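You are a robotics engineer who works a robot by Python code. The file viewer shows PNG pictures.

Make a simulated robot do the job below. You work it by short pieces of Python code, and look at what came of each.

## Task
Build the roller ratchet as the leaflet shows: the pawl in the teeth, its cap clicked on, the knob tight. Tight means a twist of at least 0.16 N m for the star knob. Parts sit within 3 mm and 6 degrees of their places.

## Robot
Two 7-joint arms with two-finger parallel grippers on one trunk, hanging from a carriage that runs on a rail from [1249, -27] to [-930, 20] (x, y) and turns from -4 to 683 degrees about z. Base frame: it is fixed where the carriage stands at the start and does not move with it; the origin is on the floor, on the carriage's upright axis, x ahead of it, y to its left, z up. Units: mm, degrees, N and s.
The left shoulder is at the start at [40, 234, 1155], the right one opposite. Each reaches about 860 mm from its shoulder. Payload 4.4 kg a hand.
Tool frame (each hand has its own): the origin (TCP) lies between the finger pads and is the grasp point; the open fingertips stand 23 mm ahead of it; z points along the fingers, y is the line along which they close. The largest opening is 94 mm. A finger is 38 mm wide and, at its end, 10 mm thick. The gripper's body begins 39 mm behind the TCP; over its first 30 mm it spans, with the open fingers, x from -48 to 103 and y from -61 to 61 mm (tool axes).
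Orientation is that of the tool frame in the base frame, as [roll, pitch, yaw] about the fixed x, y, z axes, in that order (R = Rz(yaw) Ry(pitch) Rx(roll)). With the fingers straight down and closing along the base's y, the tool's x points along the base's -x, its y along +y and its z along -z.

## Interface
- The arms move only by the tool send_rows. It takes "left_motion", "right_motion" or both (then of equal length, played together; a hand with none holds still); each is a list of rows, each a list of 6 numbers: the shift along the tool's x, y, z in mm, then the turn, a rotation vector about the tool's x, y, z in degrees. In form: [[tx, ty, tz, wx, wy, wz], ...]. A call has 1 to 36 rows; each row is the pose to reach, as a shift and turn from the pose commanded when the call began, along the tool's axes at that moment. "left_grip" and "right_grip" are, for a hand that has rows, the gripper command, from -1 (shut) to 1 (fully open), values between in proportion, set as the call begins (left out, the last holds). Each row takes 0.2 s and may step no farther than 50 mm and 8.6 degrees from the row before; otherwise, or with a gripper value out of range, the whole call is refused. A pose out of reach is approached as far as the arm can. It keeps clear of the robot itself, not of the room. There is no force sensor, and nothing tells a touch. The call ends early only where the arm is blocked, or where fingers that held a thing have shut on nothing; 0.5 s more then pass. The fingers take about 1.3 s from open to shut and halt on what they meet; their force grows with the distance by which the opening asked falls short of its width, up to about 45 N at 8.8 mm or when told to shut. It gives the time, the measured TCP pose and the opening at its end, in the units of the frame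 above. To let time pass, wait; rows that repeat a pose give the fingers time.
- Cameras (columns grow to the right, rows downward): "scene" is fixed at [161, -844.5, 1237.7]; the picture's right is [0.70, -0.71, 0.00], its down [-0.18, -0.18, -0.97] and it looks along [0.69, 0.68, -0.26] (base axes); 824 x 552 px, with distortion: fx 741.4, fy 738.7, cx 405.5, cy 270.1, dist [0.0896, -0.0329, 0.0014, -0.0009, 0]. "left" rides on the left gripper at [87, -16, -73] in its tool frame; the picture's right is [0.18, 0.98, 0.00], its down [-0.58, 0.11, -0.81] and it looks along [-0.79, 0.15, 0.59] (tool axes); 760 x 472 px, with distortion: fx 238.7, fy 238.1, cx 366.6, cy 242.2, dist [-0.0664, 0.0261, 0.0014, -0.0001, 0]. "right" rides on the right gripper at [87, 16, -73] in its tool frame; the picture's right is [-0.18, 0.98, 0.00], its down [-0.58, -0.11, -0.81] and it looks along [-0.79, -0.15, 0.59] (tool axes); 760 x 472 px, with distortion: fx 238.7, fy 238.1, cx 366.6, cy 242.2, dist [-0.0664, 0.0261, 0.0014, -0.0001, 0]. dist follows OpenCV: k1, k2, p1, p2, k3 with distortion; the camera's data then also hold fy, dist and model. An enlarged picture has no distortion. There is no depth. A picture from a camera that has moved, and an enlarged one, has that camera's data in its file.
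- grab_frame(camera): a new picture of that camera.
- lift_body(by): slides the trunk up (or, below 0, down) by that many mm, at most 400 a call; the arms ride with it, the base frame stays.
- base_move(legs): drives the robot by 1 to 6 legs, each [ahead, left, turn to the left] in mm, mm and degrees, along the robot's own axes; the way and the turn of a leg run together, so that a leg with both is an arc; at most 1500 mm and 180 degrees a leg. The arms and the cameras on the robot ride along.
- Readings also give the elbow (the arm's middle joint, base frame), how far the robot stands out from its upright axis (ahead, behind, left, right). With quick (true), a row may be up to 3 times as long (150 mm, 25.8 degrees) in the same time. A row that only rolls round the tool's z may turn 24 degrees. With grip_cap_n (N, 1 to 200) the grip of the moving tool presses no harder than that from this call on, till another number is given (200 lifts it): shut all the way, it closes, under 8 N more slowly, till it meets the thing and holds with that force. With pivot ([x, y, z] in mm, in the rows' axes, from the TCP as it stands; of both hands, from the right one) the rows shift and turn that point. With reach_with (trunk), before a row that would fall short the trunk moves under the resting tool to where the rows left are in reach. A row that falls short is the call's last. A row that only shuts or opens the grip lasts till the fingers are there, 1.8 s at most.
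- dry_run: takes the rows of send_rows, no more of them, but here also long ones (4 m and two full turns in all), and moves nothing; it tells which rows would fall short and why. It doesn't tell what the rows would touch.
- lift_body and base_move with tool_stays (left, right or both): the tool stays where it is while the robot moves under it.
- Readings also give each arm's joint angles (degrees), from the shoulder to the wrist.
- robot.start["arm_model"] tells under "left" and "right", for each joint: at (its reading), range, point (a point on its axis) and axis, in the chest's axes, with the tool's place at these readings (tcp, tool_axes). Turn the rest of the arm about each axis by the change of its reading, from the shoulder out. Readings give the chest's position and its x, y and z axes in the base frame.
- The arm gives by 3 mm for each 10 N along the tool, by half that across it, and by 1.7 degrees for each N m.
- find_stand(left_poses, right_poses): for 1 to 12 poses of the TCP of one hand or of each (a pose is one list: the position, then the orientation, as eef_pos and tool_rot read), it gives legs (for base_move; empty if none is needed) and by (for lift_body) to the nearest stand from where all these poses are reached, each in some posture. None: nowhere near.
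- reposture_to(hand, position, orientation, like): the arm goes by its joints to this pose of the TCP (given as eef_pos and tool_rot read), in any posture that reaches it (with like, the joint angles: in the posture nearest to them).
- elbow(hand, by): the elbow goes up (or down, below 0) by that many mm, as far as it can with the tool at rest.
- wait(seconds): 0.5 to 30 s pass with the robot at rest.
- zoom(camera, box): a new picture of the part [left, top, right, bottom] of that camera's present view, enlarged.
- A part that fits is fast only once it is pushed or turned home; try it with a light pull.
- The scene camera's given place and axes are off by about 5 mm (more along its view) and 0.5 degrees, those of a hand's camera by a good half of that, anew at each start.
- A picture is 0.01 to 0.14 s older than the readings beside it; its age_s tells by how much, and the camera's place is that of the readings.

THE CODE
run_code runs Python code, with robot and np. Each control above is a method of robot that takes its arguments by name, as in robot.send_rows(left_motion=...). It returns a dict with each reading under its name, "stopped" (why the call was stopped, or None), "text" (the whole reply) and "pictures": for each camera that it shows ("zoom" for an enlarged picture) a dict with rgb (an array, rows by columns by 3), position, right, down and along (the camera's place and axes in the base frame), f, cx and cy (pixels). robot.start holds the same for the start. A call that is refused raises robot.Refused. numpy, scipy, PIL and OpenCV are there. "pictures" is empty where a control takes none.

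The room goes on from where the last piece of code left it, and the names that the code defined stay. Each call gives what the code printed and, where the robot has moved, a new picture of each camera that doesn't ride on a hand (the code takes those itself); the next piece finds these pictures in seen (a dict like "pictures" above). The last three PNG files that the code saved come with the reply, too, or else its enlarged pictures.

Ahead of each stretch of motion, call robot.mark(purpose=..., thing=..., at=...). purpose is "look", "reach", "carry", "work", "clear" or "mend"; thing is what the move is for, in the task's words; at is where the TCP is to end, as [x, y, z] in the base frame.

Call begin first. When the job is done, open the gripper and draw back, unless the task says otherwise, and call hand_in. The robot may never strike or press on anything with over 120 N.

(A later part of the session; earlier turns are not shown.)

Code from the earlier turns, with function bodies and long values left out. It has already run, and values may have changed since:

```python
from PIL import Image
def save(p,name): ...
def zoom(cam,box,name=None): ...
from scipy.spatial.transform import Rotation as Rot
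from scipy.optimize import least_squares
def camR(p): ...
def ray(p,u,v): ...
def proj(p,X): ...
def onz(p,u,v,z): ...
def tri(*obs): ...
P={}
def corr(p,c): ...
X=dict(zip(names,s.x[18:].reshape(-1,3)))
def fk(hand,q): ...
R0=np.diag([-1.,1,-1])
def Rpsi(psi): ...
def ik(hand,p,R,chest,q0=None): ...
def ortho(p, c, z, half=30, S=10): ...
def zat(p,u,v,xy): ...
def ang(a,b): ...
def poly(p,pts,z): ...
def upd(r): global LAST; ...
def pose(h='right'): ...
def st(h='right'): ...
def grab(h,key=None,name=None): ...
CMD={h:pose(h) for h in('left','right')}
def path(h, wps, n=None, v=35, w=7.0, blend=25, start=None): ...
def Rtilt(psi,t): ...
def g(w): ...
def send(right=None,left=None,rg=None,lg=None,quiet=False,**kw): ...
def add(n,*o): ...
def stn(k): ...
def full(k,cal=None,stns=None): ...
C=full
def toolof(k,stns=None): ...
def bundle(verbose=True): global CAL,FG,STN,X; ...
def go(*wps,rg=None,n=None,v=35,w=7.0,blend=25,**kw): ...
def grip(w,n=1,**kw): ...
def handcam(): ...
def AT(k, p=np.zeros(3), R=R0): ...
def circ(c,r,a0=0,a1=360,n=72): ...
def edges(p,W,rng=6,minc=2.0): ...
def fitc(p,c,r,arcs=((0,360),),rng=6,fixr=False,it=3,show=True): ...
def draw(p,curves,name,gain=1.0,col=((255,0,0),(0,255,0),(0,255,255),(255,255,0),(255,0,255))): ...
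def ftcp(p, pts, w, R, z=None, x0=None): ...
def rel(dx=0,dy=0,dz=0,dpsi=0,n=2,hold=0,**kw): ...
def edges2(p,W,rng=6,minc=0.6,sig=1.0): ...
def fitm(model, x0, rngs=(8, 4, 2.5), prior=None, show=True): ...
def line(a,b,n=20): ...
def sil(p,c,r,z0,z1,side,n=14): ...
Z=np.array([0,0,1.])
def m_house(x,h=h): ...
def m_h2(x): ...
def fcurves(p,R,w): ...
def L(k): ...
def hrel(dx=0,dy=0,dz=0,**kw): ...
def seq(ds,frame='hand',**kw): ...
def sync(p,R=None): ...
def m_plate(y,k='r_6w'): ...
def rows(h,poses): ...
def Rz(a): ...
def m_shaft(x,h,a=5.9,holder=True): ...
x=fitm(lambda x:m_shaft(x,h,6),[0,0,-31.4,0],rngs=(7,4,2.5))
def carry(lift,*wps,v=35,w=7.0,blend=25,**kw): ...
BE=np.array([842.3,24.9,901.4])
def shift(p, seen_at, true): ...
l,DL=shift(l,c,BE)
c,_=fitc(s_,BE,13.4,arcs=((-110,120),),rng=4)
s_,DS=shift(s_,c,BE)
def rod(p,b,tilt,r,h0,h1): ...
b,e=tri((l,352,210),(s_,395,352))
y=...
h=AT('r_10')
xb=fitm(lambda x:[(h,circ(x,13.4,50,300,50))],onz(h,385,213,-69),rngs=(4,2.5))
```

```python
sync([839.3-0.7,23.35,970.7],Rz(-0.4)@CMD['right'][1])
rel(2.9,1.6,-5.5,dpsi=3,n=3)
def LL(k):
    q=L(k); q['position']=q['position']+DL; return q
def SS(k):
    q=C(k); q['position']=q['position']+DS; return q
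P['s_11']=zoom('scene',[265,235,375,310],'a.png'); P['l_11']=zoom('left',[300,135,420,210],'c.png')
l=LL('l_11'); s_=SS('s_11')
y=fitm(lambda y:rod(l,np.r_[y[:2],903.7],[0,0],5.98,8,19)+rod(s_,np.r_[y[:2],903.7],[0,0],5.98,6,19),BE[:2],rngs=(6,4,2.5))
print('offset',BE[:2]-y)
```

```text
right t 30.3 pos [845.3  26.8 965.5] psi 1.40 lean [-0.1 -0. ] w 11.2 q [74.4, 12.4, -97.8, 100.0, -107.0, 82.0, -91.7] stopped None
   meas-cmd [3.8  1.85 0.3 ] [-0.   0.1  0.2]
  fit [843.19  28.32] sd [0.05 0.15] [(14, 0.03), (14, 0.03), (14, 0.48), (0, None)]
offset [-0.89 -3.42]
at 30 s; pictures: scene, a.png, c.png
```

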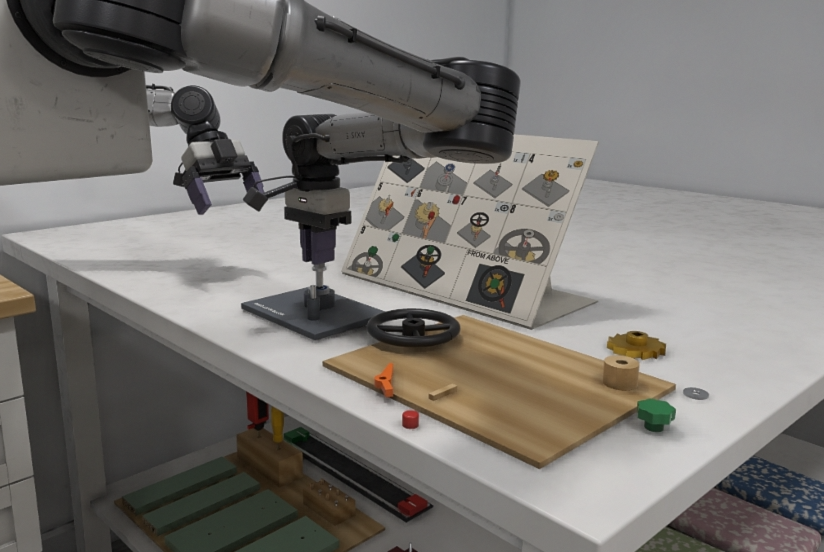

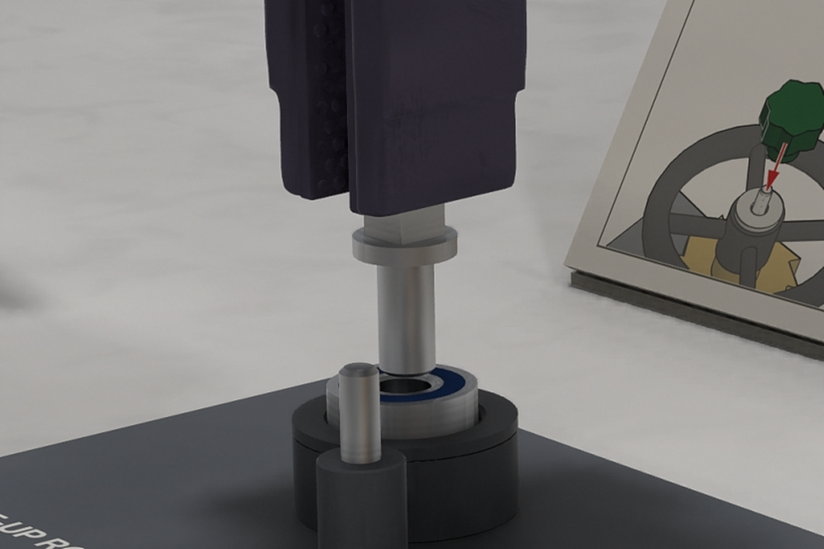

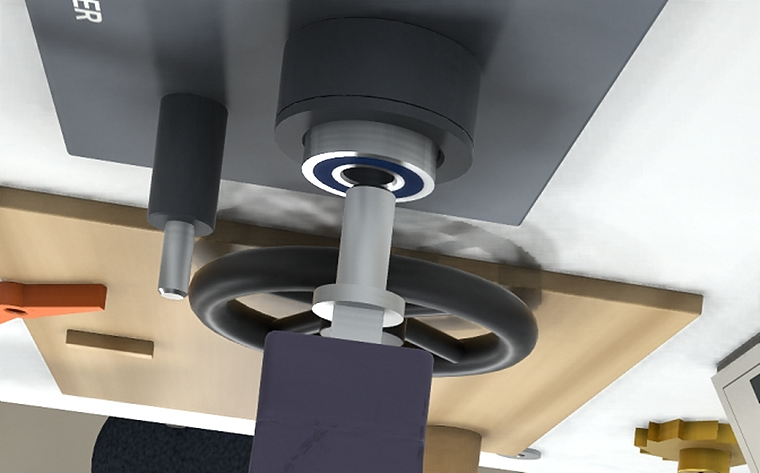

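```python
b,e=tri((l,358.5,311),(s_,405,236)); print(b,e)
y=fitm(lambda y:rod(l,np.r_[y[:2],905.7],[0,0],5.98,6,17)+rod(s_,np.r_[y[:2],905.7],[0,0],5.98,4,17),b[:2],rngs=(3,2.5))
off=BE[:2]-y; print('offset',off)
if np.linalg.norm(off)<1.5:
    dx,dy=off*0.7
    seq([(dx,dy,-1.5),(dx,dy,-3.5),(dx,dy,-6),(dx,dy,-10),(dx,dy,-16),(dx,dy,-22),(dx,dy,-27),(dx,dy,-30.5)],frame='w')
P['s_12']=zoom('scene',[265,235,375,310],'a.png'); P['l_12']=zoom('left',[300,135,420,210],'c.png')
```

```text
[843.66  24.34 933.5 ] [0.09, 0.09]
  fit [843.36  24.19] sd [0.06 0.1 ] [(14, 0.26), (14, 0.24), (14, 0.03), (14, 0.22)]
offset [-1.06  0.71]
right t 32.1 pos [844.2  26.5 937. ] psi 1.40 lean [ 0. -0.] w 11.2 q [72.1, 11.9, -99.5, 97.9, -109.4, 79.8, -92.4] stopped None
   meas-cmd [3.44 1.05 2.3 ] [-0.  -0.   0.2]
at 32 s; pictures: scene, a.png, c.png
```

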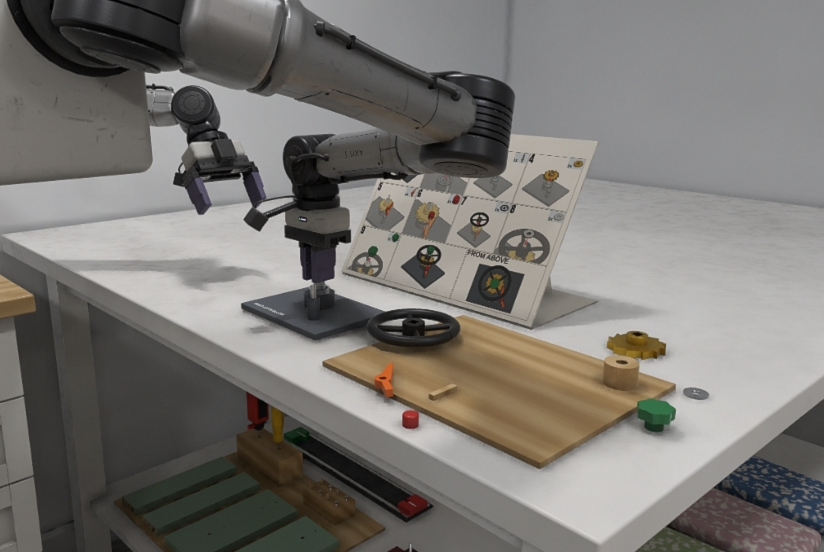

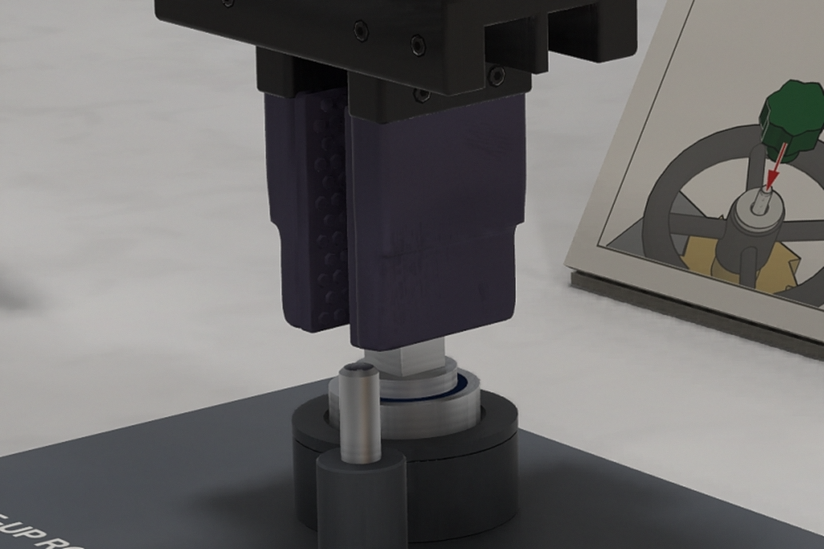

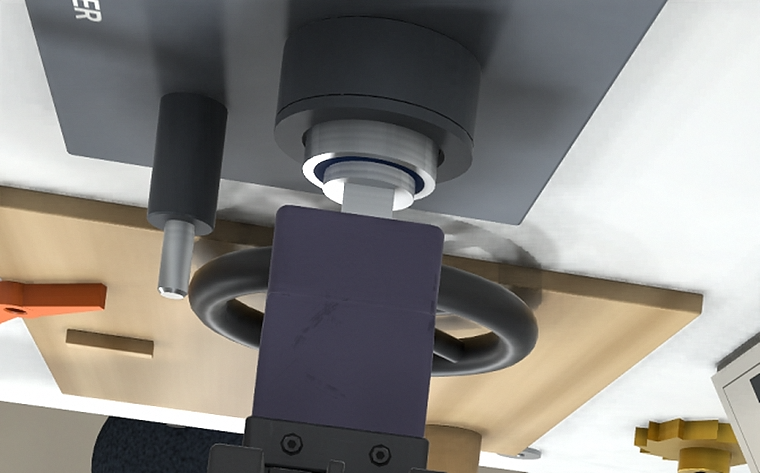

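```python
print('leaflet top right',tri((C('s_full'),598,141),(C('r_1'),450,238)))
robot.mark(purpose='work',thing='shaft',at=[842,25,935])
seq([(0,0,-3),(0,0,-3)],frame='w')
robot.mark(purpose='clear',thing='shaft',at=[842,25,1010])
seq([(0,0,3),(0,0,4),(0,0,4)],frame='w',rg=46)
sync([842.0,24.8,937.5])
robot.mark(purpose='reach',thing='ratchet wheel',at=[1056,-395,896])
go([842,24.8,1018],[935,-290,1018,-12],[1055.5,-396,975,-20.6],[1055.5,-396,904,-20.6],blend=30)
P['s_13']=zoom('scene',[585,295,695,375],'a.png')
P['r_13']=zoom('right',[255,90,475,265],'b.png')
P['l_13']=zoom('left',[290,135,430,222],'c.png')
```

```text
leaflet top right (array([1131.52, -255.59, 1122.86]), [11.7, 11.7])
right t 32.5 pos [844.3  26.6 937. ] psi 1.40 lean [-0.1 -0.1] w 11.2 q [72.1, 11.9, -99.6, 97.8, -109.4, 79.8, -92.5] stopped None
   meas-cmd [3.54 1.15 5.3 ] [-0.1  0.1  0.2]
right t 33.5 pos [843.3  27.6 936.5] psi 1.40 lean [-0.1 -0.1] w 46.5 q [72.1, 11.8, -99.6, 97.9, -109.4, 79.8, -92.3] stopped None
   meas-cmd [2.54 2.15 0.8 ] [-0.1  0.1  0.2]
right t 38.0 pos [1063.9 -389.4  902.8] psi -20.50 lean [-0.09  0.04] w 46.5 q [70.8, 35.6, -91.7, 49.3, -93.4, 70.2, -145.2] stopped None
   meas-cmd [ 8.4  6.6 -1.2] [0.04 0.09 0.1 ]
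at 38 s; pictures: scene, a.png, b.png, c.png
```

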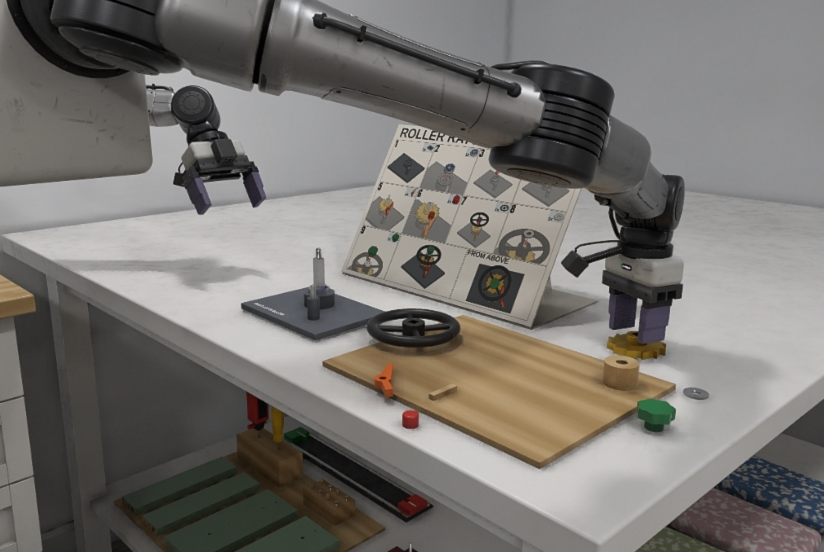

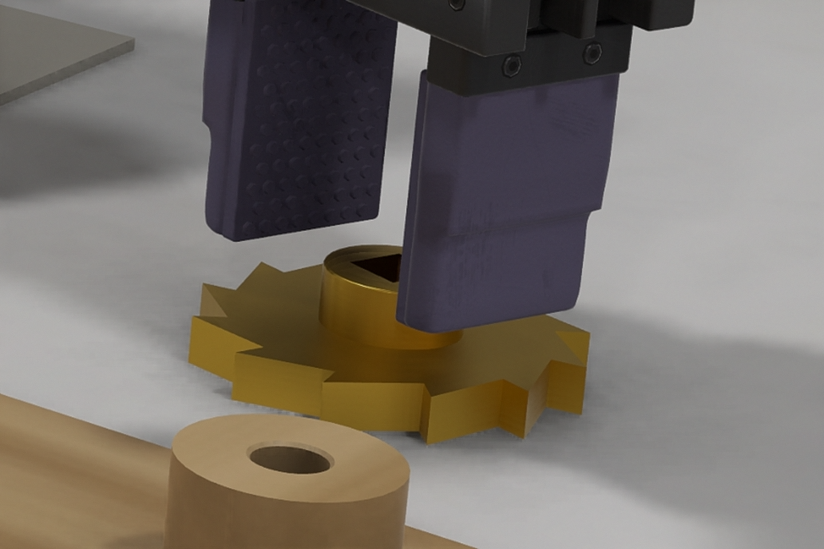

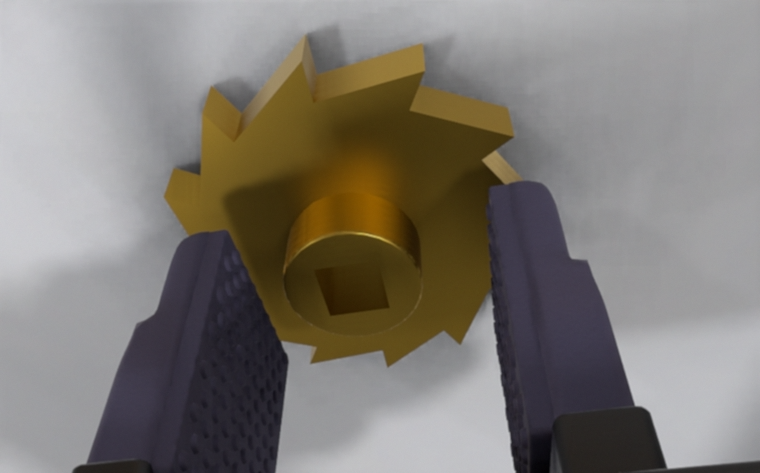

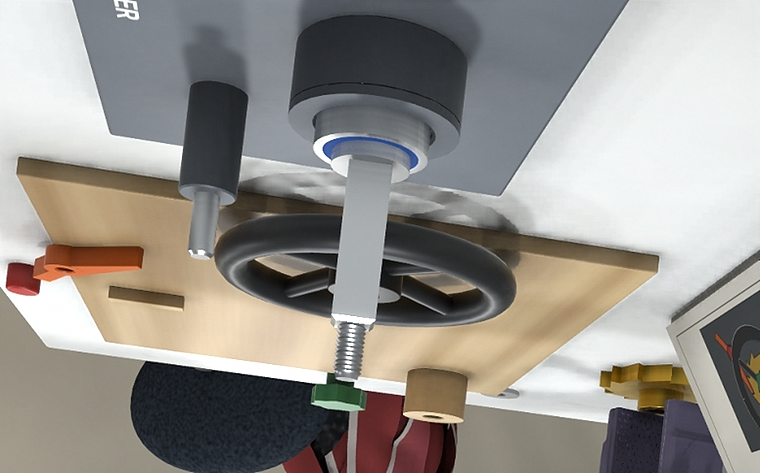

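```python
h=AT('r_13')
tips=[(164,197),(202,115),(300,63),(425,71),(515,137),(461,345),(388,367),(310,363)]
roots=[(201,176),(235,141),(314,101),(409,110),(481,160),(444,330),(383,350),(317,346)]
def ring(p,pts,z):
    W=np.array([onz(p,u,v,z) for u,v in pts]); c=least_squares(lambda x:np.hypot(W[:,0]-x[0],W[:,1]-x[1])-x[2],[*W.mean(0)[:2],37]).x
    print(z,c,[round(float(ang(c,w)),1) for w in W]); return c
for z in(-31,-33): ring(h,tips,z); ring(h,roots,z); W=poly(h,[(314,269),(380,261),(390,307),(331,316)],z+12); print(W.mean(0))
ring(C('s_13'),[(262,262),(202,283),(192,317),(236,352),(323,382),(431,396),(529,390),(587,366),(590,332)],871.4)
for z in(902,903,904): print(ftcp(C('s_13'),[(1,1,235,242),(-1,1,378,218),(1,-1,396,322)],46.5,CMD['right'][1],z,CMD['right'][0]))
P['s_13b']=zoom('scene',[265,240,375,315],'a.png')
```

```text
-31 [-2.86 -3.61 38.38] [-120.1, -149.7, -179.4, 150.1, 120.0, 29.9, -0.1, -30.4]
-31 [-3.08 -4.2  31.75] [-132.7, -151.3, 178.7, 149.2, 119.4, 30.5, 0.9, -29.2]
   [ -9.46  -9.84 -19.  ] len 12.7 ang 88.1
   [ -9.04   2.9  -19.  ] len 12.1 ang -1.3
   [  3.04   2.63 -19.  ] len 12.5 ang -88.8
   [  3.3   -9.82 -19.  ] len 12.8 ang -179.9
[ -3.04  -3.53 -19.  ]
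-33 [-1.28 -4.03 39.12] [-120.1, -149.7, -179.4, 150.1, 120.0, 29.9, -0.1, -30.4]
-33 [-1.49 -4.63 32.36] [-132.7, -151.3, 178.7, 149.2, 119.4, 30.5, 0.9, -29.2]
   [ -7.82 -10.44 -21.  ] len 13.0 ang 88.1
   [ -7.38   2.57 -21.  ] len 12.3 ang -1.3
   [  4.96   2.3  -21.  ] len 12.7 ang -88.8
   [  5.23 -10.43 -21.  ] len 13.0 ang -179.9
[ -1.25  -4.   -21.  ]
871.4 [1055.42 -394.6    38.69] [69.5, 99.7, 130.5, 159.4, -170.6, -140.5, -110.0, -79.9, -50.6]
(array([1063.99, -388.53,  902.  ]), array([-0.96,  0.69, -0.04, -0.02,  0.96, -0.69]))
(array([1061.47, -389.81,  903.  ]), array([-1.24,  0.62,  0.07, -0.15,  1.13, -0.53]))
(array([1058.94, -391.1 ,  904.  ]), array([-1.53,  0.55,  0.18, -0.29,  1.3 , -0.38]))
at 38 s; pictures: a.png
```

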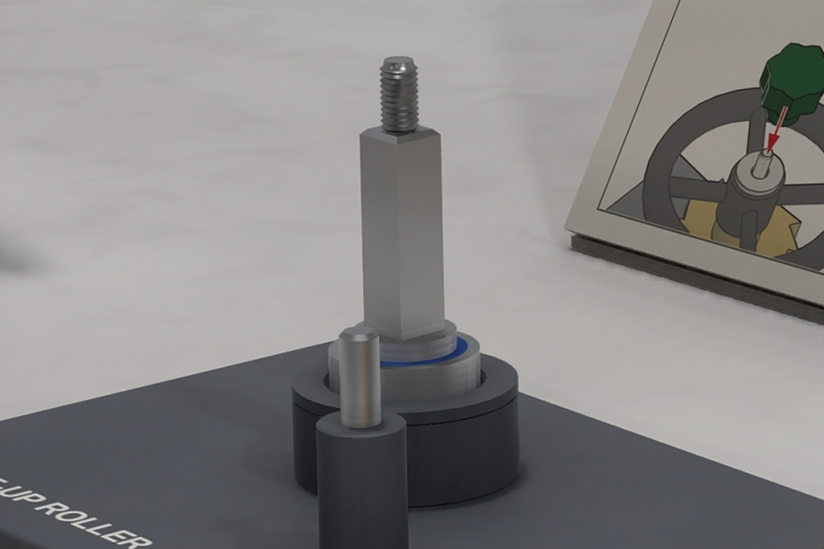

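```python
sync(np.array([1055.4,-394.6,871.4])-CMD['right'][1]@R0@[-2.15,-3.8,-31.9])
seq([(-1.3,-2.3,-4),(-2.15,-3.8,-7.2),(-2.15,-3.8,-7.2),(-2.15,-3.8,-7.2)],rg=0)
P['r_14']=zoom('right',[255,90,475,265],'b.png')
P['s_14']=zoom('scene',[585,295,695,375],'a.png')
def sq(p,c,yaw,tilt,a,corners,h0,h1):
    t=np.r_[np.radians(tilt),1]; R=Rz(yaw)
    return [(p,line(c+R@[sx*a,sy*a,0]+t*h0,c+R@[sx*a,sy*a,0]+t*h1)) for sx,sy in corners]
s_=SS('s_13b'); l=LL('l_13')
y=fitm(lambda y:sq(s_,np.r_[y[:2],948.5],y[2],y[3:5],6,[(-1,1),(-1,-1),(1,-1)],-40,-3)+sq(l,np.r_[y[:2],948.5],y[2],y[3:5],6,[(-1,1),(1,1)],-40,-3),[842.7,24.7,1.2,0,0],rngs=(4,2.5))
print(tri((s_,398,60),(l,345,380)))
```

```text
right t 38.9 pos [1061.1 -391.4  899.5] psi -20.50 lean [0. 0.] w 26.9 q [70.4, 36.0, -91.8, 49.7, -93.6, 69.6, -145.0] stopped None
   meas-cmd [5.7 3.2 3.4] [ 0.  -0.   0.1]
  fit [842.71  24.31   1.5   -0.03  -0.22] sd [0.12 0.18 0.43 0.25 0.39] [(20, 0.02), (20, 0.2), (20, 0.01), (19, 0.07), (20, 0.21)]
(array([842.45,  23.82, 964.22]), [0.2, 0.2])
at 39 s; pictures: scene, b.png, a.png
```

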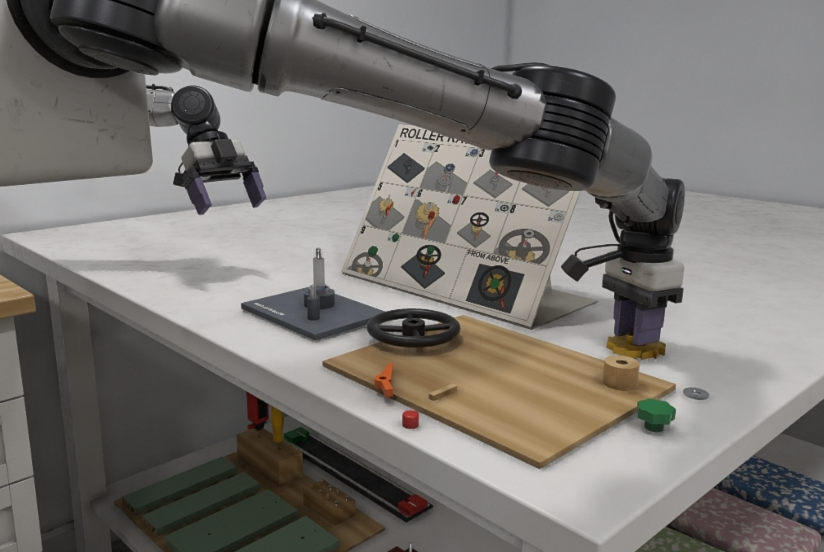

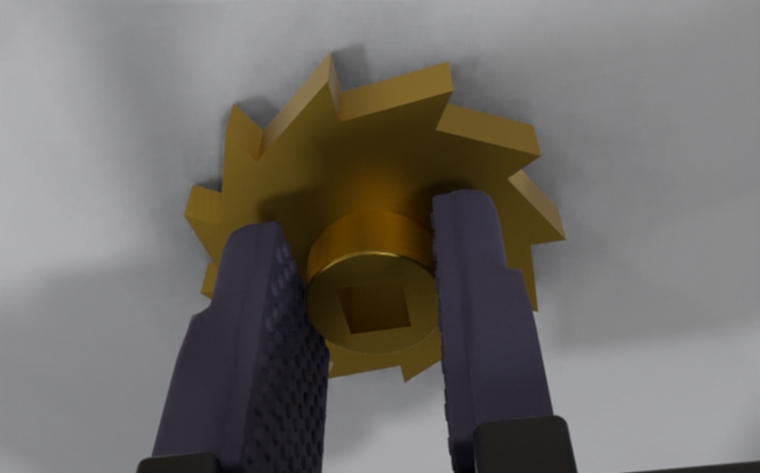

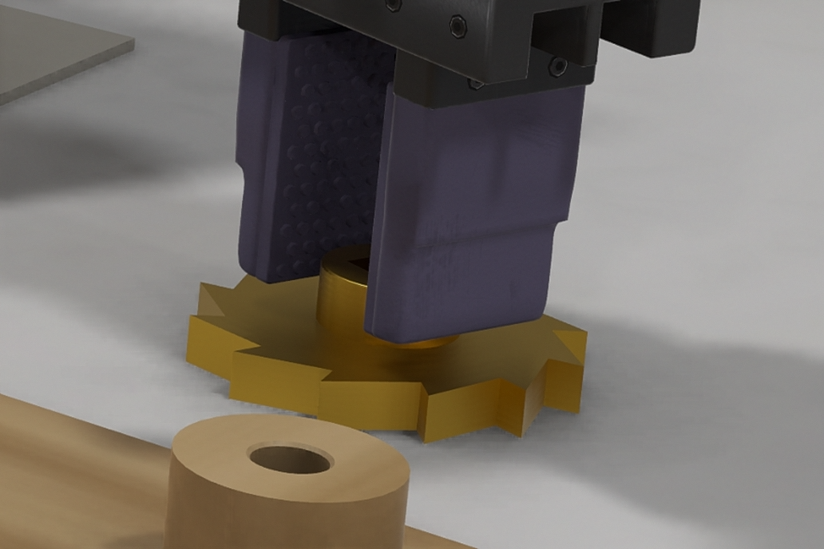

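```python
def teeth(c,yaw,ks,Rt=38.7,Rr=32.0,tilt=(0,0),faces=True):
    M=Rot.from_euler('xy',tilt,degrees=True).as_matrix(); out=[]
    e=lambda a,r:np.array(c[:3])+M@np.array([r*np.cos(np.radians(a+yaw)),r*np.sin(np.radians(a+yaw)),0])
    for k in ks:
        a,b=e(k,Rt),e(k+30,Rr); out.append(line(a+(b-a)*.1,a+(b-a)*.9,12))
        if faces: out.append(line(e(k,Rr+1),e(k,Rt-1),5))
    return out
h=AT('r_14')
c=ring(h,[(184,215),(224,133),(327,81),(452,91),(541,155),(566,239),(405,382),(201,293)],-26.5)
m=lambda x:[(h,W) for W in teeth(x[:3],x[3],[90,120,150,180,210],Rr=x[4])]
xw=fitm(m,[c[0],c[1],-26.5,0,32],rngs=(3,2.5)); draw(h,[w for _,w in m(xw)],'a.png')
sync(np.array([1055.4,-394.2,871.4])-CMD['right'][1]@R0@xw[:3])
robot.mark(purpose='carry',thing='ratchet wheel',at=[842,24,942])
carry([5],[1055,-394,985,-20.6],[935,-290,1035,-12],[844.5,27,1040,1.3],[844.5,27,1007,1.3],blend=28)
P['s_15']=zoom('scene',[265,205,375,280],'a.png')
P['r_15']=zoom('right',[255,90,475,265],'b.png')
P['l_15']=zoom('left',[295,170,415,245],'c.png')
```

```text
-26.5 [-1.42  0.39 38.22] [-120.1, -149.8, -179.9, 150.0, 120.1, 90.1, 0.1, -89.9]
  fit [  3.11  -0.57 -31.87   0.01  34.37] sd [0.74 0.16 0.87 0.18 0.45] [(3, 0.76), (5, 0.0), (4, 1.17), (5, 0.0), (3, 0.67), (5, 0.01), (7, 0.54), (5, 0.03), (6, 0.58), (5, 0.22)]
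right t 43.6 pos [846.8  23.1 998.6] psi 1.50 lean [0.1 0. ] w 26.9 q [77.5, 13.4, -96.0, 102.6, -103.9, 84.1, -91.1] stopped None
   meas-cmd [ 2.3 -3.9 -8.4] [ 0.  -0.1  0.2]
at 44 s; pictures: scene, a.png, b.png, c.png
```

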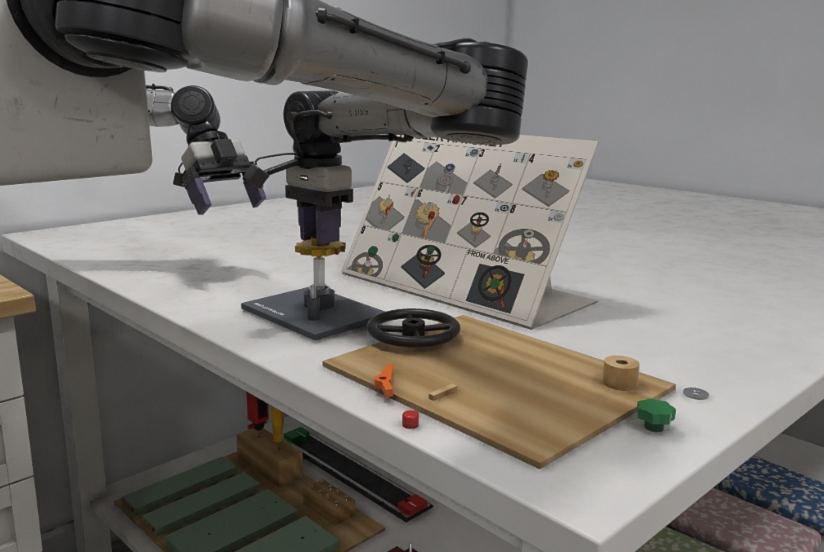

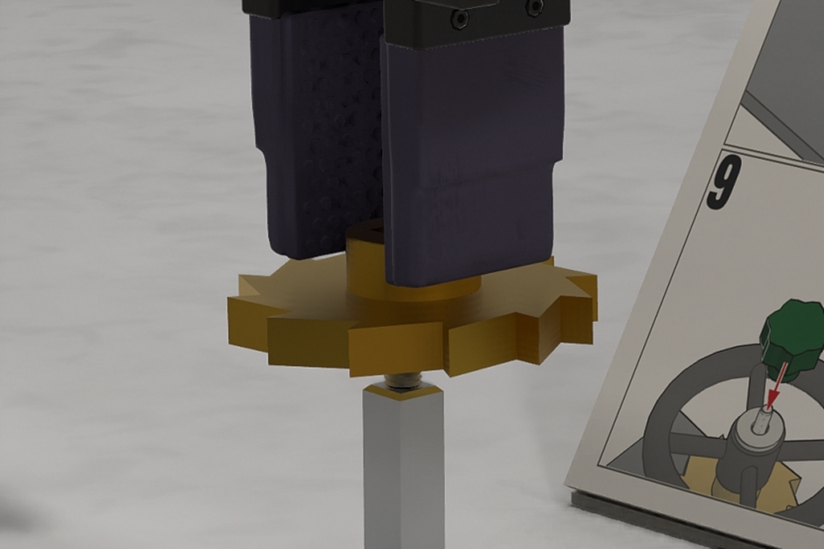

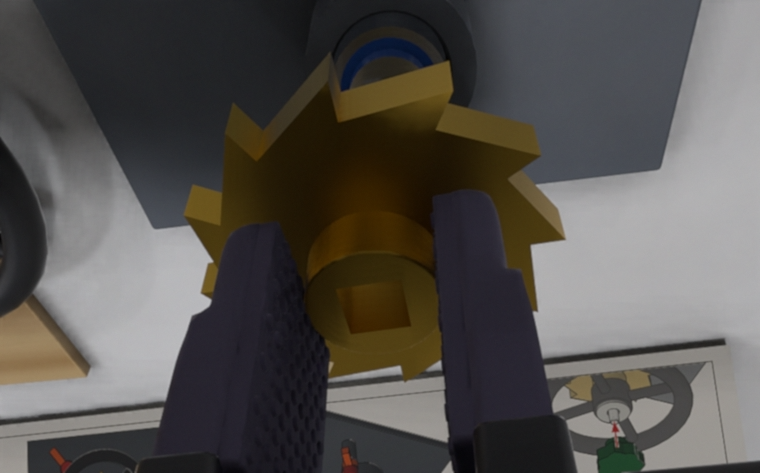

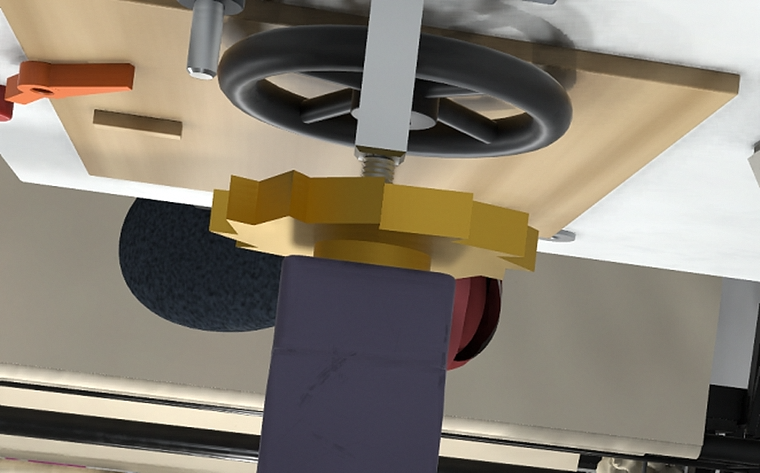

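```python
s_=SS('s_15'); l=LL('l_15')
def tipfit(obs,x0,fixtilt=True):
    # obs: (picture,u,v,dz); nearest tooth tip is taken
    def pts(x,dz):
        a=np.radians(np.arange(12)*30+x[3]); M=Rot.from_euler('xy',x[5:7],degrees=True).as_matrix()
        return x[:3]+np.stack([x[4]*np.cos(a),x[4]*np.sin(a),np.full(12,dz)],1)@M.T
    x=np.array(x0,float)
    for _ in range(3):
        idx=[np.linalg.norm(proj(p,pts(x,dz))-[u,v],axis=1).argmin() for p,u,v,dz in obs]
        s=least_squares(lambda x:np.concatenate([proj(p,pts(x,dz)[i])[0]-[u,v] for (p,u,v,dz),i in zip(obs,idx)]),x,loss='soft_l1'); x=s.x
    print('  wheel',x,'max res',abs(s.fun).max()); return x
obs=[(s_,u,v,0) for u,v in[(238,275),(228,297),(268,318),(349,329),(449,329),(540,317),(593,297),(597,275),(554,257)]]
obs+=[(l,u,v,0) for u,v in[(228,220),(290,217),(380,226),(469,240),(524,256),(534,272),(209,231)]]+[(l,u,v,-10) for u,v in[(231,176),(295,171),(385,178),(473,193),(529,212),(538,230),(213,190)]]
xw=tipfit(obs,[843,22,972,1.3,38.7,0,0])
y=fitm(lambda y:sq(s_,np.r_[y[:2],948.5],y[2],[0,-.2],6,[(-1,1),(-1,-1),(1,-1)],-28,-3)+sq(l,np.r_[y[:2],948.5],y[2],[0,-.2],6,[(-1,1),(1,1)],-28,-3),[842.7,24.3,1.5],rngs=(4,2.5))
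print(proj(l,[795.78,-20.43,924.45]))
```

```text
wheel [844.22  20.37 970.98   1.32  38.83   0.06   0.12] max res 2.097054481107506
  fit [842.91  23.86   1.59] sd [0.07 0.14 0.54] [(20, 0.49), (20, 0.25), (20, 0.26), (19, 0.22), (20, 0.28)]
[[200.96  75.38]]
at 44 s; pictures: none, as the robot has not moved
```

```python
sync([844.2+0.4,20.4,971+27.8])
seq([(-1,2.6,-1),(-1.4,3.8,-5),(-1.4,3.8,-9)],frame='w')
P['s_16']=zoom('scene',[265,205,375,280],'a.png')
P['l_16']=zoom('left',[295,170,415,245],'c.png')
def tipedges(p,x,ks):
    return [(p,line(*[x[:3]+[38.8*np.cos(np.radians(k+x[3])),38.8*np.sin(np.radians(k+x[3])),dz] for dz in(-1.5,-8.5)],8)) for k in ks]
```

```text
right t 44.5 pos [842.7  27.8 989.7] psi 1.50 lean [ 0.  -0.1] w 26.9 q [76.6, 12.7, -96.7, 101.8, -104.8, 83.5, -90.9] stopped None
   meas-cmd [-0.5  3.6 -0.1] [-0.1 -0.   0.2]
at 45 s; pictures: scene, a.png, c.png
```

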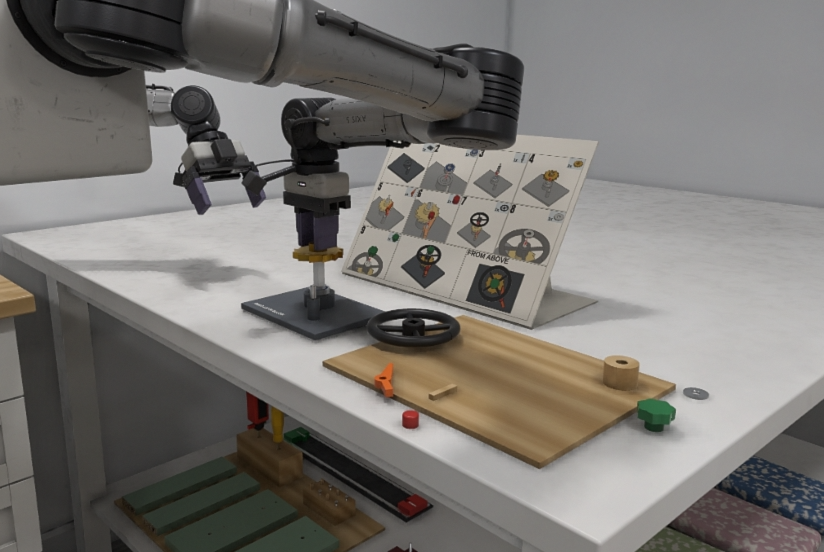

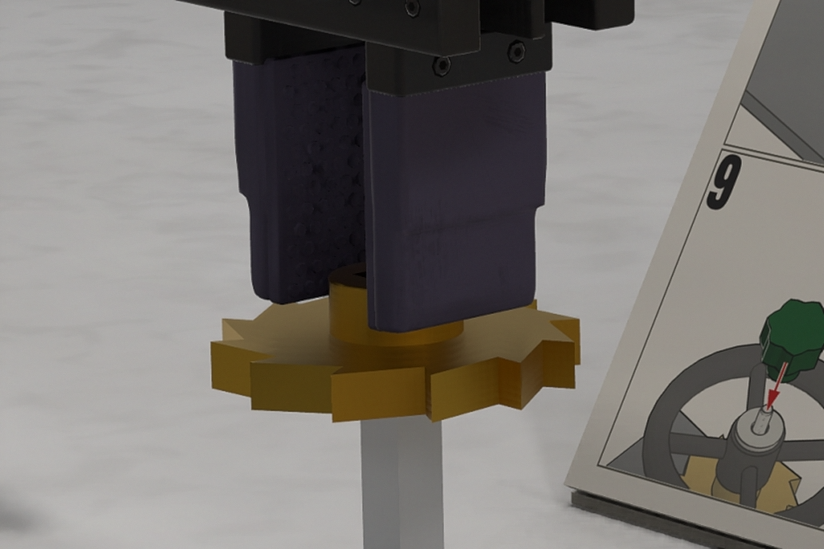

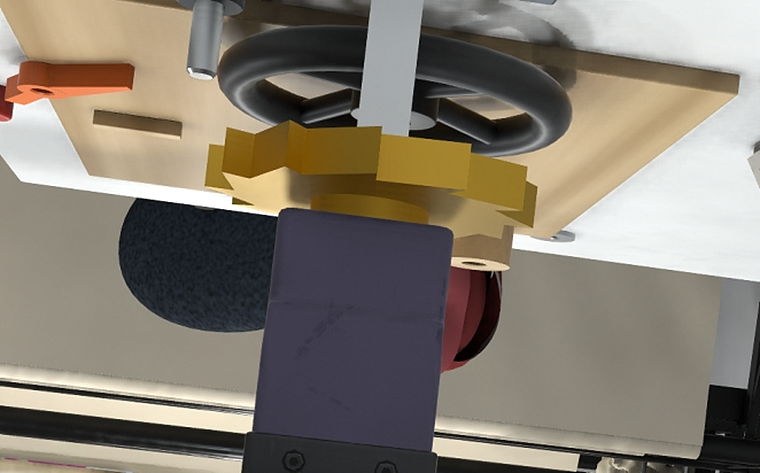

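```python
s_=SS('s_16'); l=LL('l_16')
obs=[(s_,u,v,0) for u,v in[(221,319),(210.5,341),(250,362),(331,373),(431,373),(522,361),(575,341),(580,319),(537,300)]]
obs+=[(l,u,v,0) for u,v in[(222,171),(285,166),(377,174),(467,190),(522,209),(533,226),(204,185)]]+[(l,u,v,-10) for u,v in[(226,127),(290,120),(382,126),(472,143),(527,166),(538,186),(208,143)]]
xw=tipfit(obs,[842,24,962,1.3,38.7,0,0])
y=fitm(lambda y:sq(s_,np.r_[y[:2],948.5],y[2],[0,-.2],6,[(-1,1),(-1,-1),(1,-1)],-28,-10)+sq(l,np.r_[y[:2],948.5],y[2],[0,-.2],6,[(-1,1),(1,1)],-28,-8),[842.7,24.3,1.5],rngs=(4,2.5))
```

```text
wheel [842.2   24.03 961.19   1.31  38.93  -0.23   0.14] max res 1.4475794520307659
  fit [842.89  24.51   1.77] sd [0.06 0.11 0.45] [(20, 0.01), (20, 0.25), (20, 0.01), (19, 0.25), (20, 0.25)]
at 45 s; pictures: none, as the robot has not moved
```

```python
sync([842.6,24.0,989.0]); z0=pose()[0][2]
seq([(0.5,0.4,-1.5),(0.5,0.4,-3.5),(0.5,0.4,-6.5),(0.5,0.4,-11)],frame='w')
dz=z0-pose()[0][2]; print('went down',dz)
if dz>7.5:
    seq([(0,0,-5),(0,0,-13),(0,0.1,-22),(0,0.1,-29),(0,0.1,-34),(0,0.1,-38)],frame='w')
P['s_17']=zoom('scene',[265,245,375,320],'a.png')
P['l_17']=zoom('left',[295,130,415,205],'c.png')
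P['r_17']=zoom('right',[215,70,475,285],'b.png')
```

```text
right t 45.6 pos [844.2  27.  979. ] psi 1.50 lean [-0.  0.] w 26.9 q [75.8, 12.5, -97.3, 101.0, -105.6, 82.7, -91.3] stopped None
   meas-cmd [1.1 2.6 1. ] [0.  0.  0.2]
went down 10.700000000000045
right t 47.1 pos [844.9  28.1 942.6] psi 1.60 lean [-0.01  0.2 ] w 26.9 q [72.9, 11.9, -99.5, 98.2, -108.6, 79.9, -92.4] stopped None
   meas-cmd [1.8 3.6 2.6] [0.2  0.01 0.3 ]
at 47 s; pictures: scene, a.png, c.png, b.png
```

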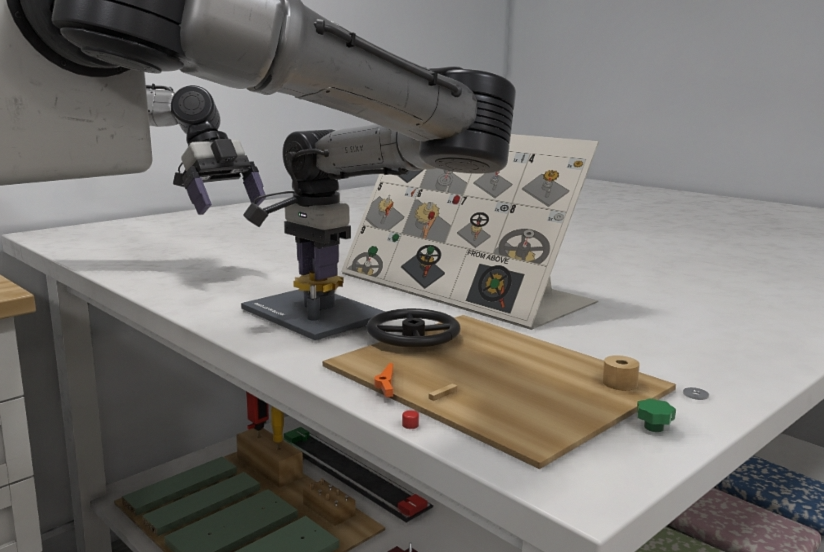

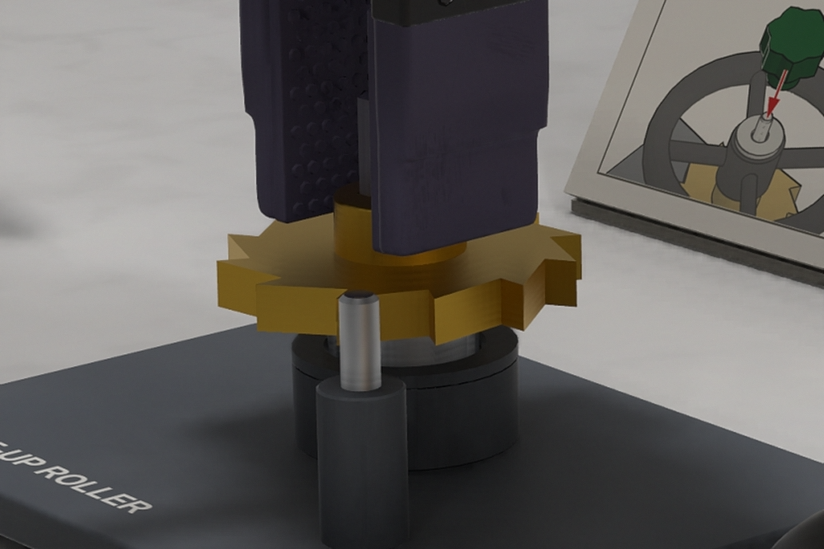

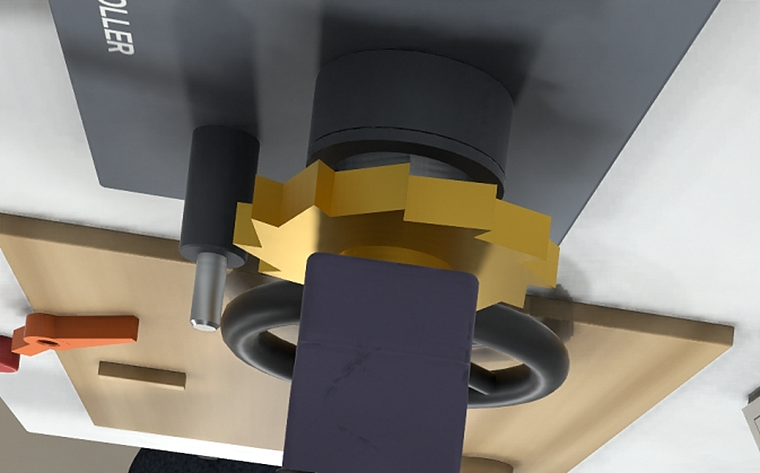

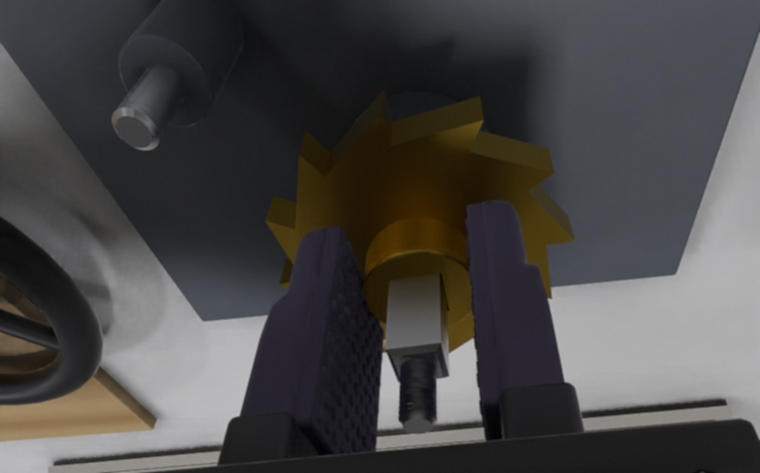

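```python
s_=SS('s_17'); l=LL('l_17')
obs=[(s_,u,v,0) for u,v in[(227,235),(217,261),(256,285),(435,298),(524,284),(577,260),(582,234),(539,212)]]
obs+=[(l,u,v,0) for u,v in[(251,218),(314,205),(404,208),(493,229),(547,257),(556,288),(233,243)]]+[(l,u,v,-10) for u,v in[(255,174),(319,159),(409,162),(497,184),(551,215),(559,247),(237,202)]]
xw=tipfit(obs,[842.8,24.6,915.4,1.3,38.7,0,0])
p=C('r_2pawl'); ch,rh=fitc(p,X['pawl_h'],10,arcs=((80,215),(270,335)),rng=5)
PW=np.array([onz(p,u,v,879.5) for u,v in[(584,338),(615,327),(597,192),(528,140),(421,93),(375,146),(481,187),(496,230)]])-ch
print(PW)
for th,sh in((45,0),(46,-2),(47,-3),(48,-4)):
    Q=np.concatenate([line(PW[i],PW[(i+1)%8],200) for i in range(8)])@Rz(th); m=abs(Q[:,0]-sh)<19
    print(th,sh,Q[m&(Q[:,0]>0),1].min(),Q[m&(Q[:,0]<0),1].min(),Q[m,1].max())
Image.fromarray(ortho(p,ch,879.5,half=50,S=7)).save('a.png')
```

```text
wheel [842.91  25.32 915.06   1.53  38.94  -0.19   0.1 ] max res 1.686397773294516
   circle [ 712.07 -255.34  879.49] r 10.01 n 48 med 0.00
[[ 38.94  22.62   0.01]
 [ 37.16  27.07   0.01]
 [  4.44   9.31   0.01]
 [ -8.21  -6.19   0.01]
 [-20.14 -25.82   0.01]
 [-12.11 -29.87   0.01]
 [ -0.56 -10.11   0.01]
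 [  9.08  -4.14   0.01]]
45 0 -10.196531160110956 -9.727469197532264 3.4433438202056745
46 -2 -10.39533070417395 -9.858528274648396 3.2730232225233666
47 -3 -10.60005205365509 -9.66789166351132 3.1017056302609887
48 -4 -10.788075797600728 -9.470163594594696 2.929443228416734
at 47 s; pictures: a.png
```

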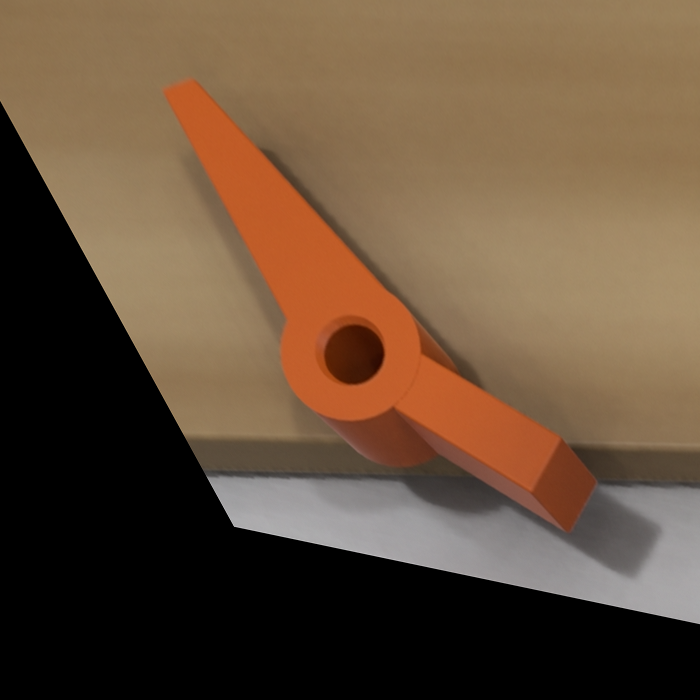

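```python
robot.mark(purpose='clear',thing='ratchet wheel',at=[843,25,1010])
seq([(0,0,2),(0,0,3),(0,0,3)],frame='w',rg=42)
sync([843.2,24.9,943])
robot.mark(purpose='reach',thing='pawl',at=[711,-257,894])
go([843.2,24.9,1020],[710.6,-256.8,985,45],[710.6,-256.8,902,45],blend=30)
P['s_18']=zoom('scene',[335,335,445,410],'a.png')
P['r_18']=zoom('right',[255,90,475,265],'b.png')
P['l_18']=zoom('left',[290,130,430,217],'c.png')
```

```text
right t 47.8 pos [845.   26.1 943.6] psi 1.60 lean [-0.01  0.2 ] w 42.0 q [73.0, 12.0, -99.4, 98.3, -108.5, 80.0, -92.4] stopped None
   meas-cmd [1.9 1.6 0.6] [0.2  0.01 0.3 ]
right t 51.5 pos [ 717.5 -256.8  903. ] psi 45.10 lean [-0.21 -0.07] w 42.0 q [69.8, 58.6, -113.6, 132.5, -127.2, 69.3, -142.1] stopped None
   meas-cmd [6.9 0.  1. ] [-0.07  0.21  0.1 ]
at 51 s; pictures: scene, a.png, b.png, c.png
```

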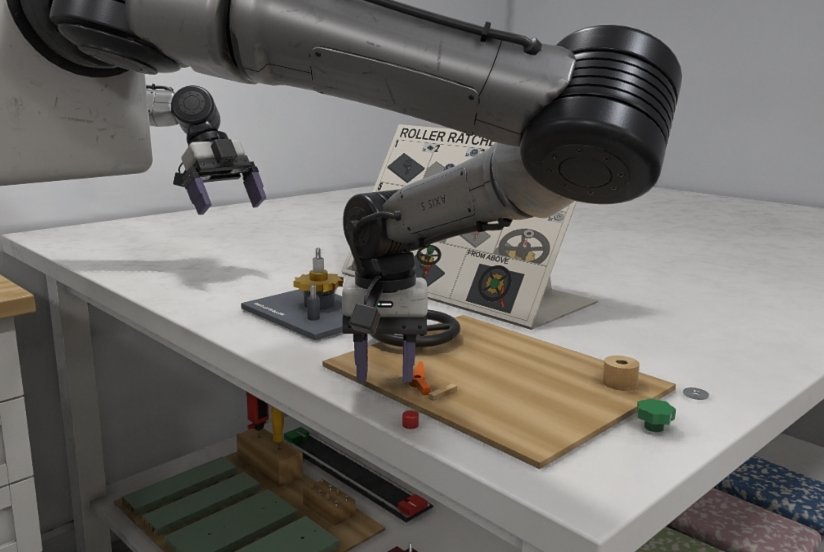

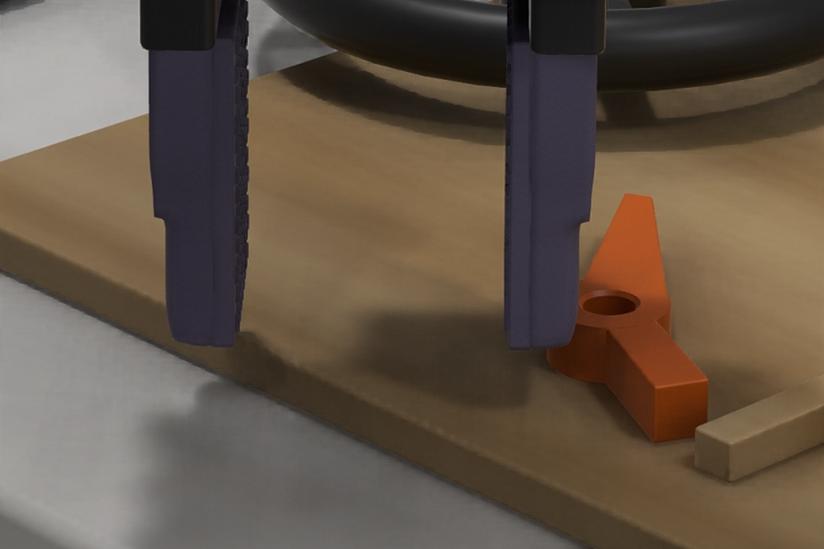

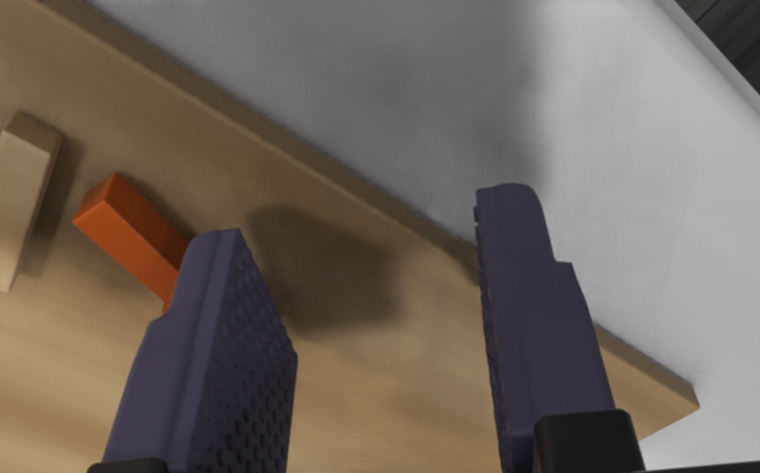

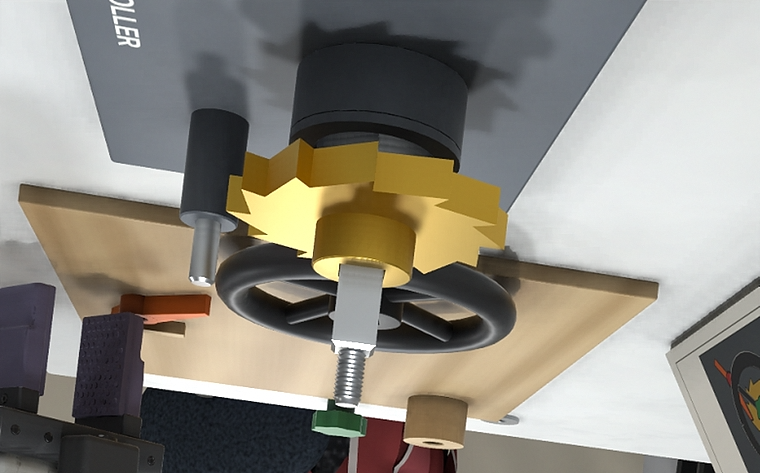

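```python
s_=C('s_18')
Wn=np.array([onz(s_,u,v,879.5) for u,v in[(609,302),(653,196),(626,194),(655,388),(708,378)]]); print(Wn)
M0=np.array([[0,0,0],PW[0],PW[1],PW[4],PW[5]])
s=least_squares(lambda x:(M0@Rz(x[2]).T+[x[0],x[1],879.5]-Wn)[:,:2].ravel(),[740,-280,5]); print(s.x,s.fun); PN=s.x
for z in(901,902,903,904): print(ftcp(s_,[(1,1,234,348),(1,-1,509,350)],42,CMD['right'][1],z,CMD['right'][0]))
def hloc(k,pts,x0):
    s=least_squares(lambda x:np.concatenate([proj(AT(k,x[:3],Rpsi(x[3])),W)[0]-[u,v] for W,u,v in pts]),x0); print('hand',s.x,s.fun); return s.x
hl=hloc('r_18',[(X['bd_FL'],701,408),(X['st3'],52,153),(X['st1'],2,131),(X['st4'],8,293),(PW[4]@Rz(PN[2]).T+[*PN[:2],879.5],104,199),(PW[5]@Rz(PN[2]).T+[*PN[:2],879.5],72,222)],[712,-257,902,45])
zoom('scene',[230,230,730,480],'a.png');
```

```text
[[ 744.1  -280.45  879.5 ]
 [ 781.19 -254.98  879.5 ]
 [ 778.54 -251.2   879.5 ]
 [ 725.55 -308.29  879.5 ]
 [ 734.19 -311.5   879.5 ]]
[ 743.88 -280.76    4.44] [-0.22 -0.32 -0.24 -0.22  0.29  0.3   0.24  0.22 -0.07  0.02]
(array([ 718.96, -251.98,  901.  ]), array([-0.69,  0.07,  0.69, -0.16]))
(array([ 717.43, -253.59,  902.  ]), array([-1.07,  0.05,  1.07, -0.18]))
(array([ 715.9 , -255.19,  903.  ]), array([-1.46,  0.02,  1.46, -0.2 ]))
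(array([ 714.38, -256.8 ,  904.  ]), array([-1.85, -0.  ,  1.85, -0.22]))
hand [ 714.52 -256.84  903.27   45.12] [ 0.6   0.42  0.04  2.54  1.91 -1.04 -0.09 -0.6  -1.83 -0.64 -0.57 -0.64]
at 51 s; pictures: a.png
```

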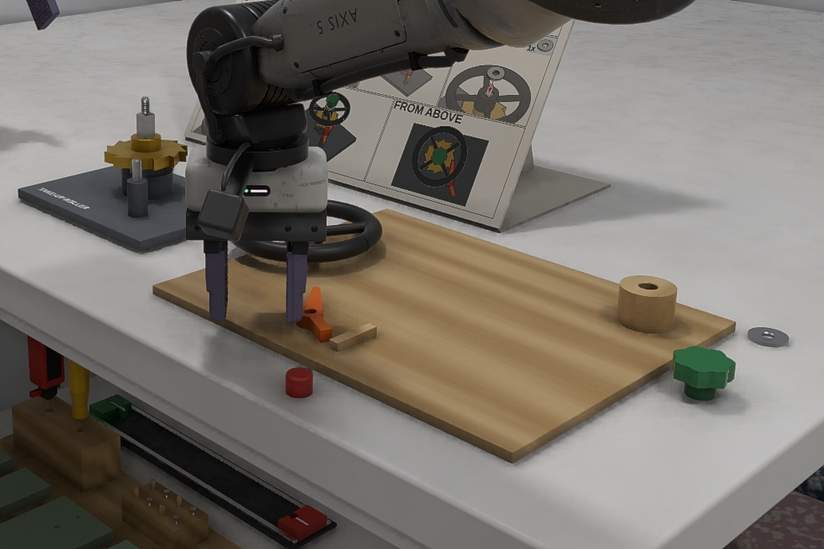

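```python
sync(hl[:3])
robot.mark(purpose='mend',thing='pawl',at=[743,-282,901])
go([716,-258,921,45.3],[742.6,-282.3,921,49.3],[742.6,-282.3,902,49.3],v=18,blend=8,rg=33)
P['s_19']=zoom('scene',[360,335,470,410],'a.png')
P['r_19']=zoom('right',[255,90,475,265],'b.png')
```

```text
right t 53.3 pos [ 746.4 -281.1  901.1] psi 49.50 lean [-0.28 -0.02] w 32.8 q [72.9, 60.7, -114.5, 127.7, -122.9, 65.9, -153.6] stopped None
   meas-cmd [ 3.8  1.2 -0.9] [-0.02  0.28  0.2 ]
at 53 s; pictures: scene, a.png, b.png
```

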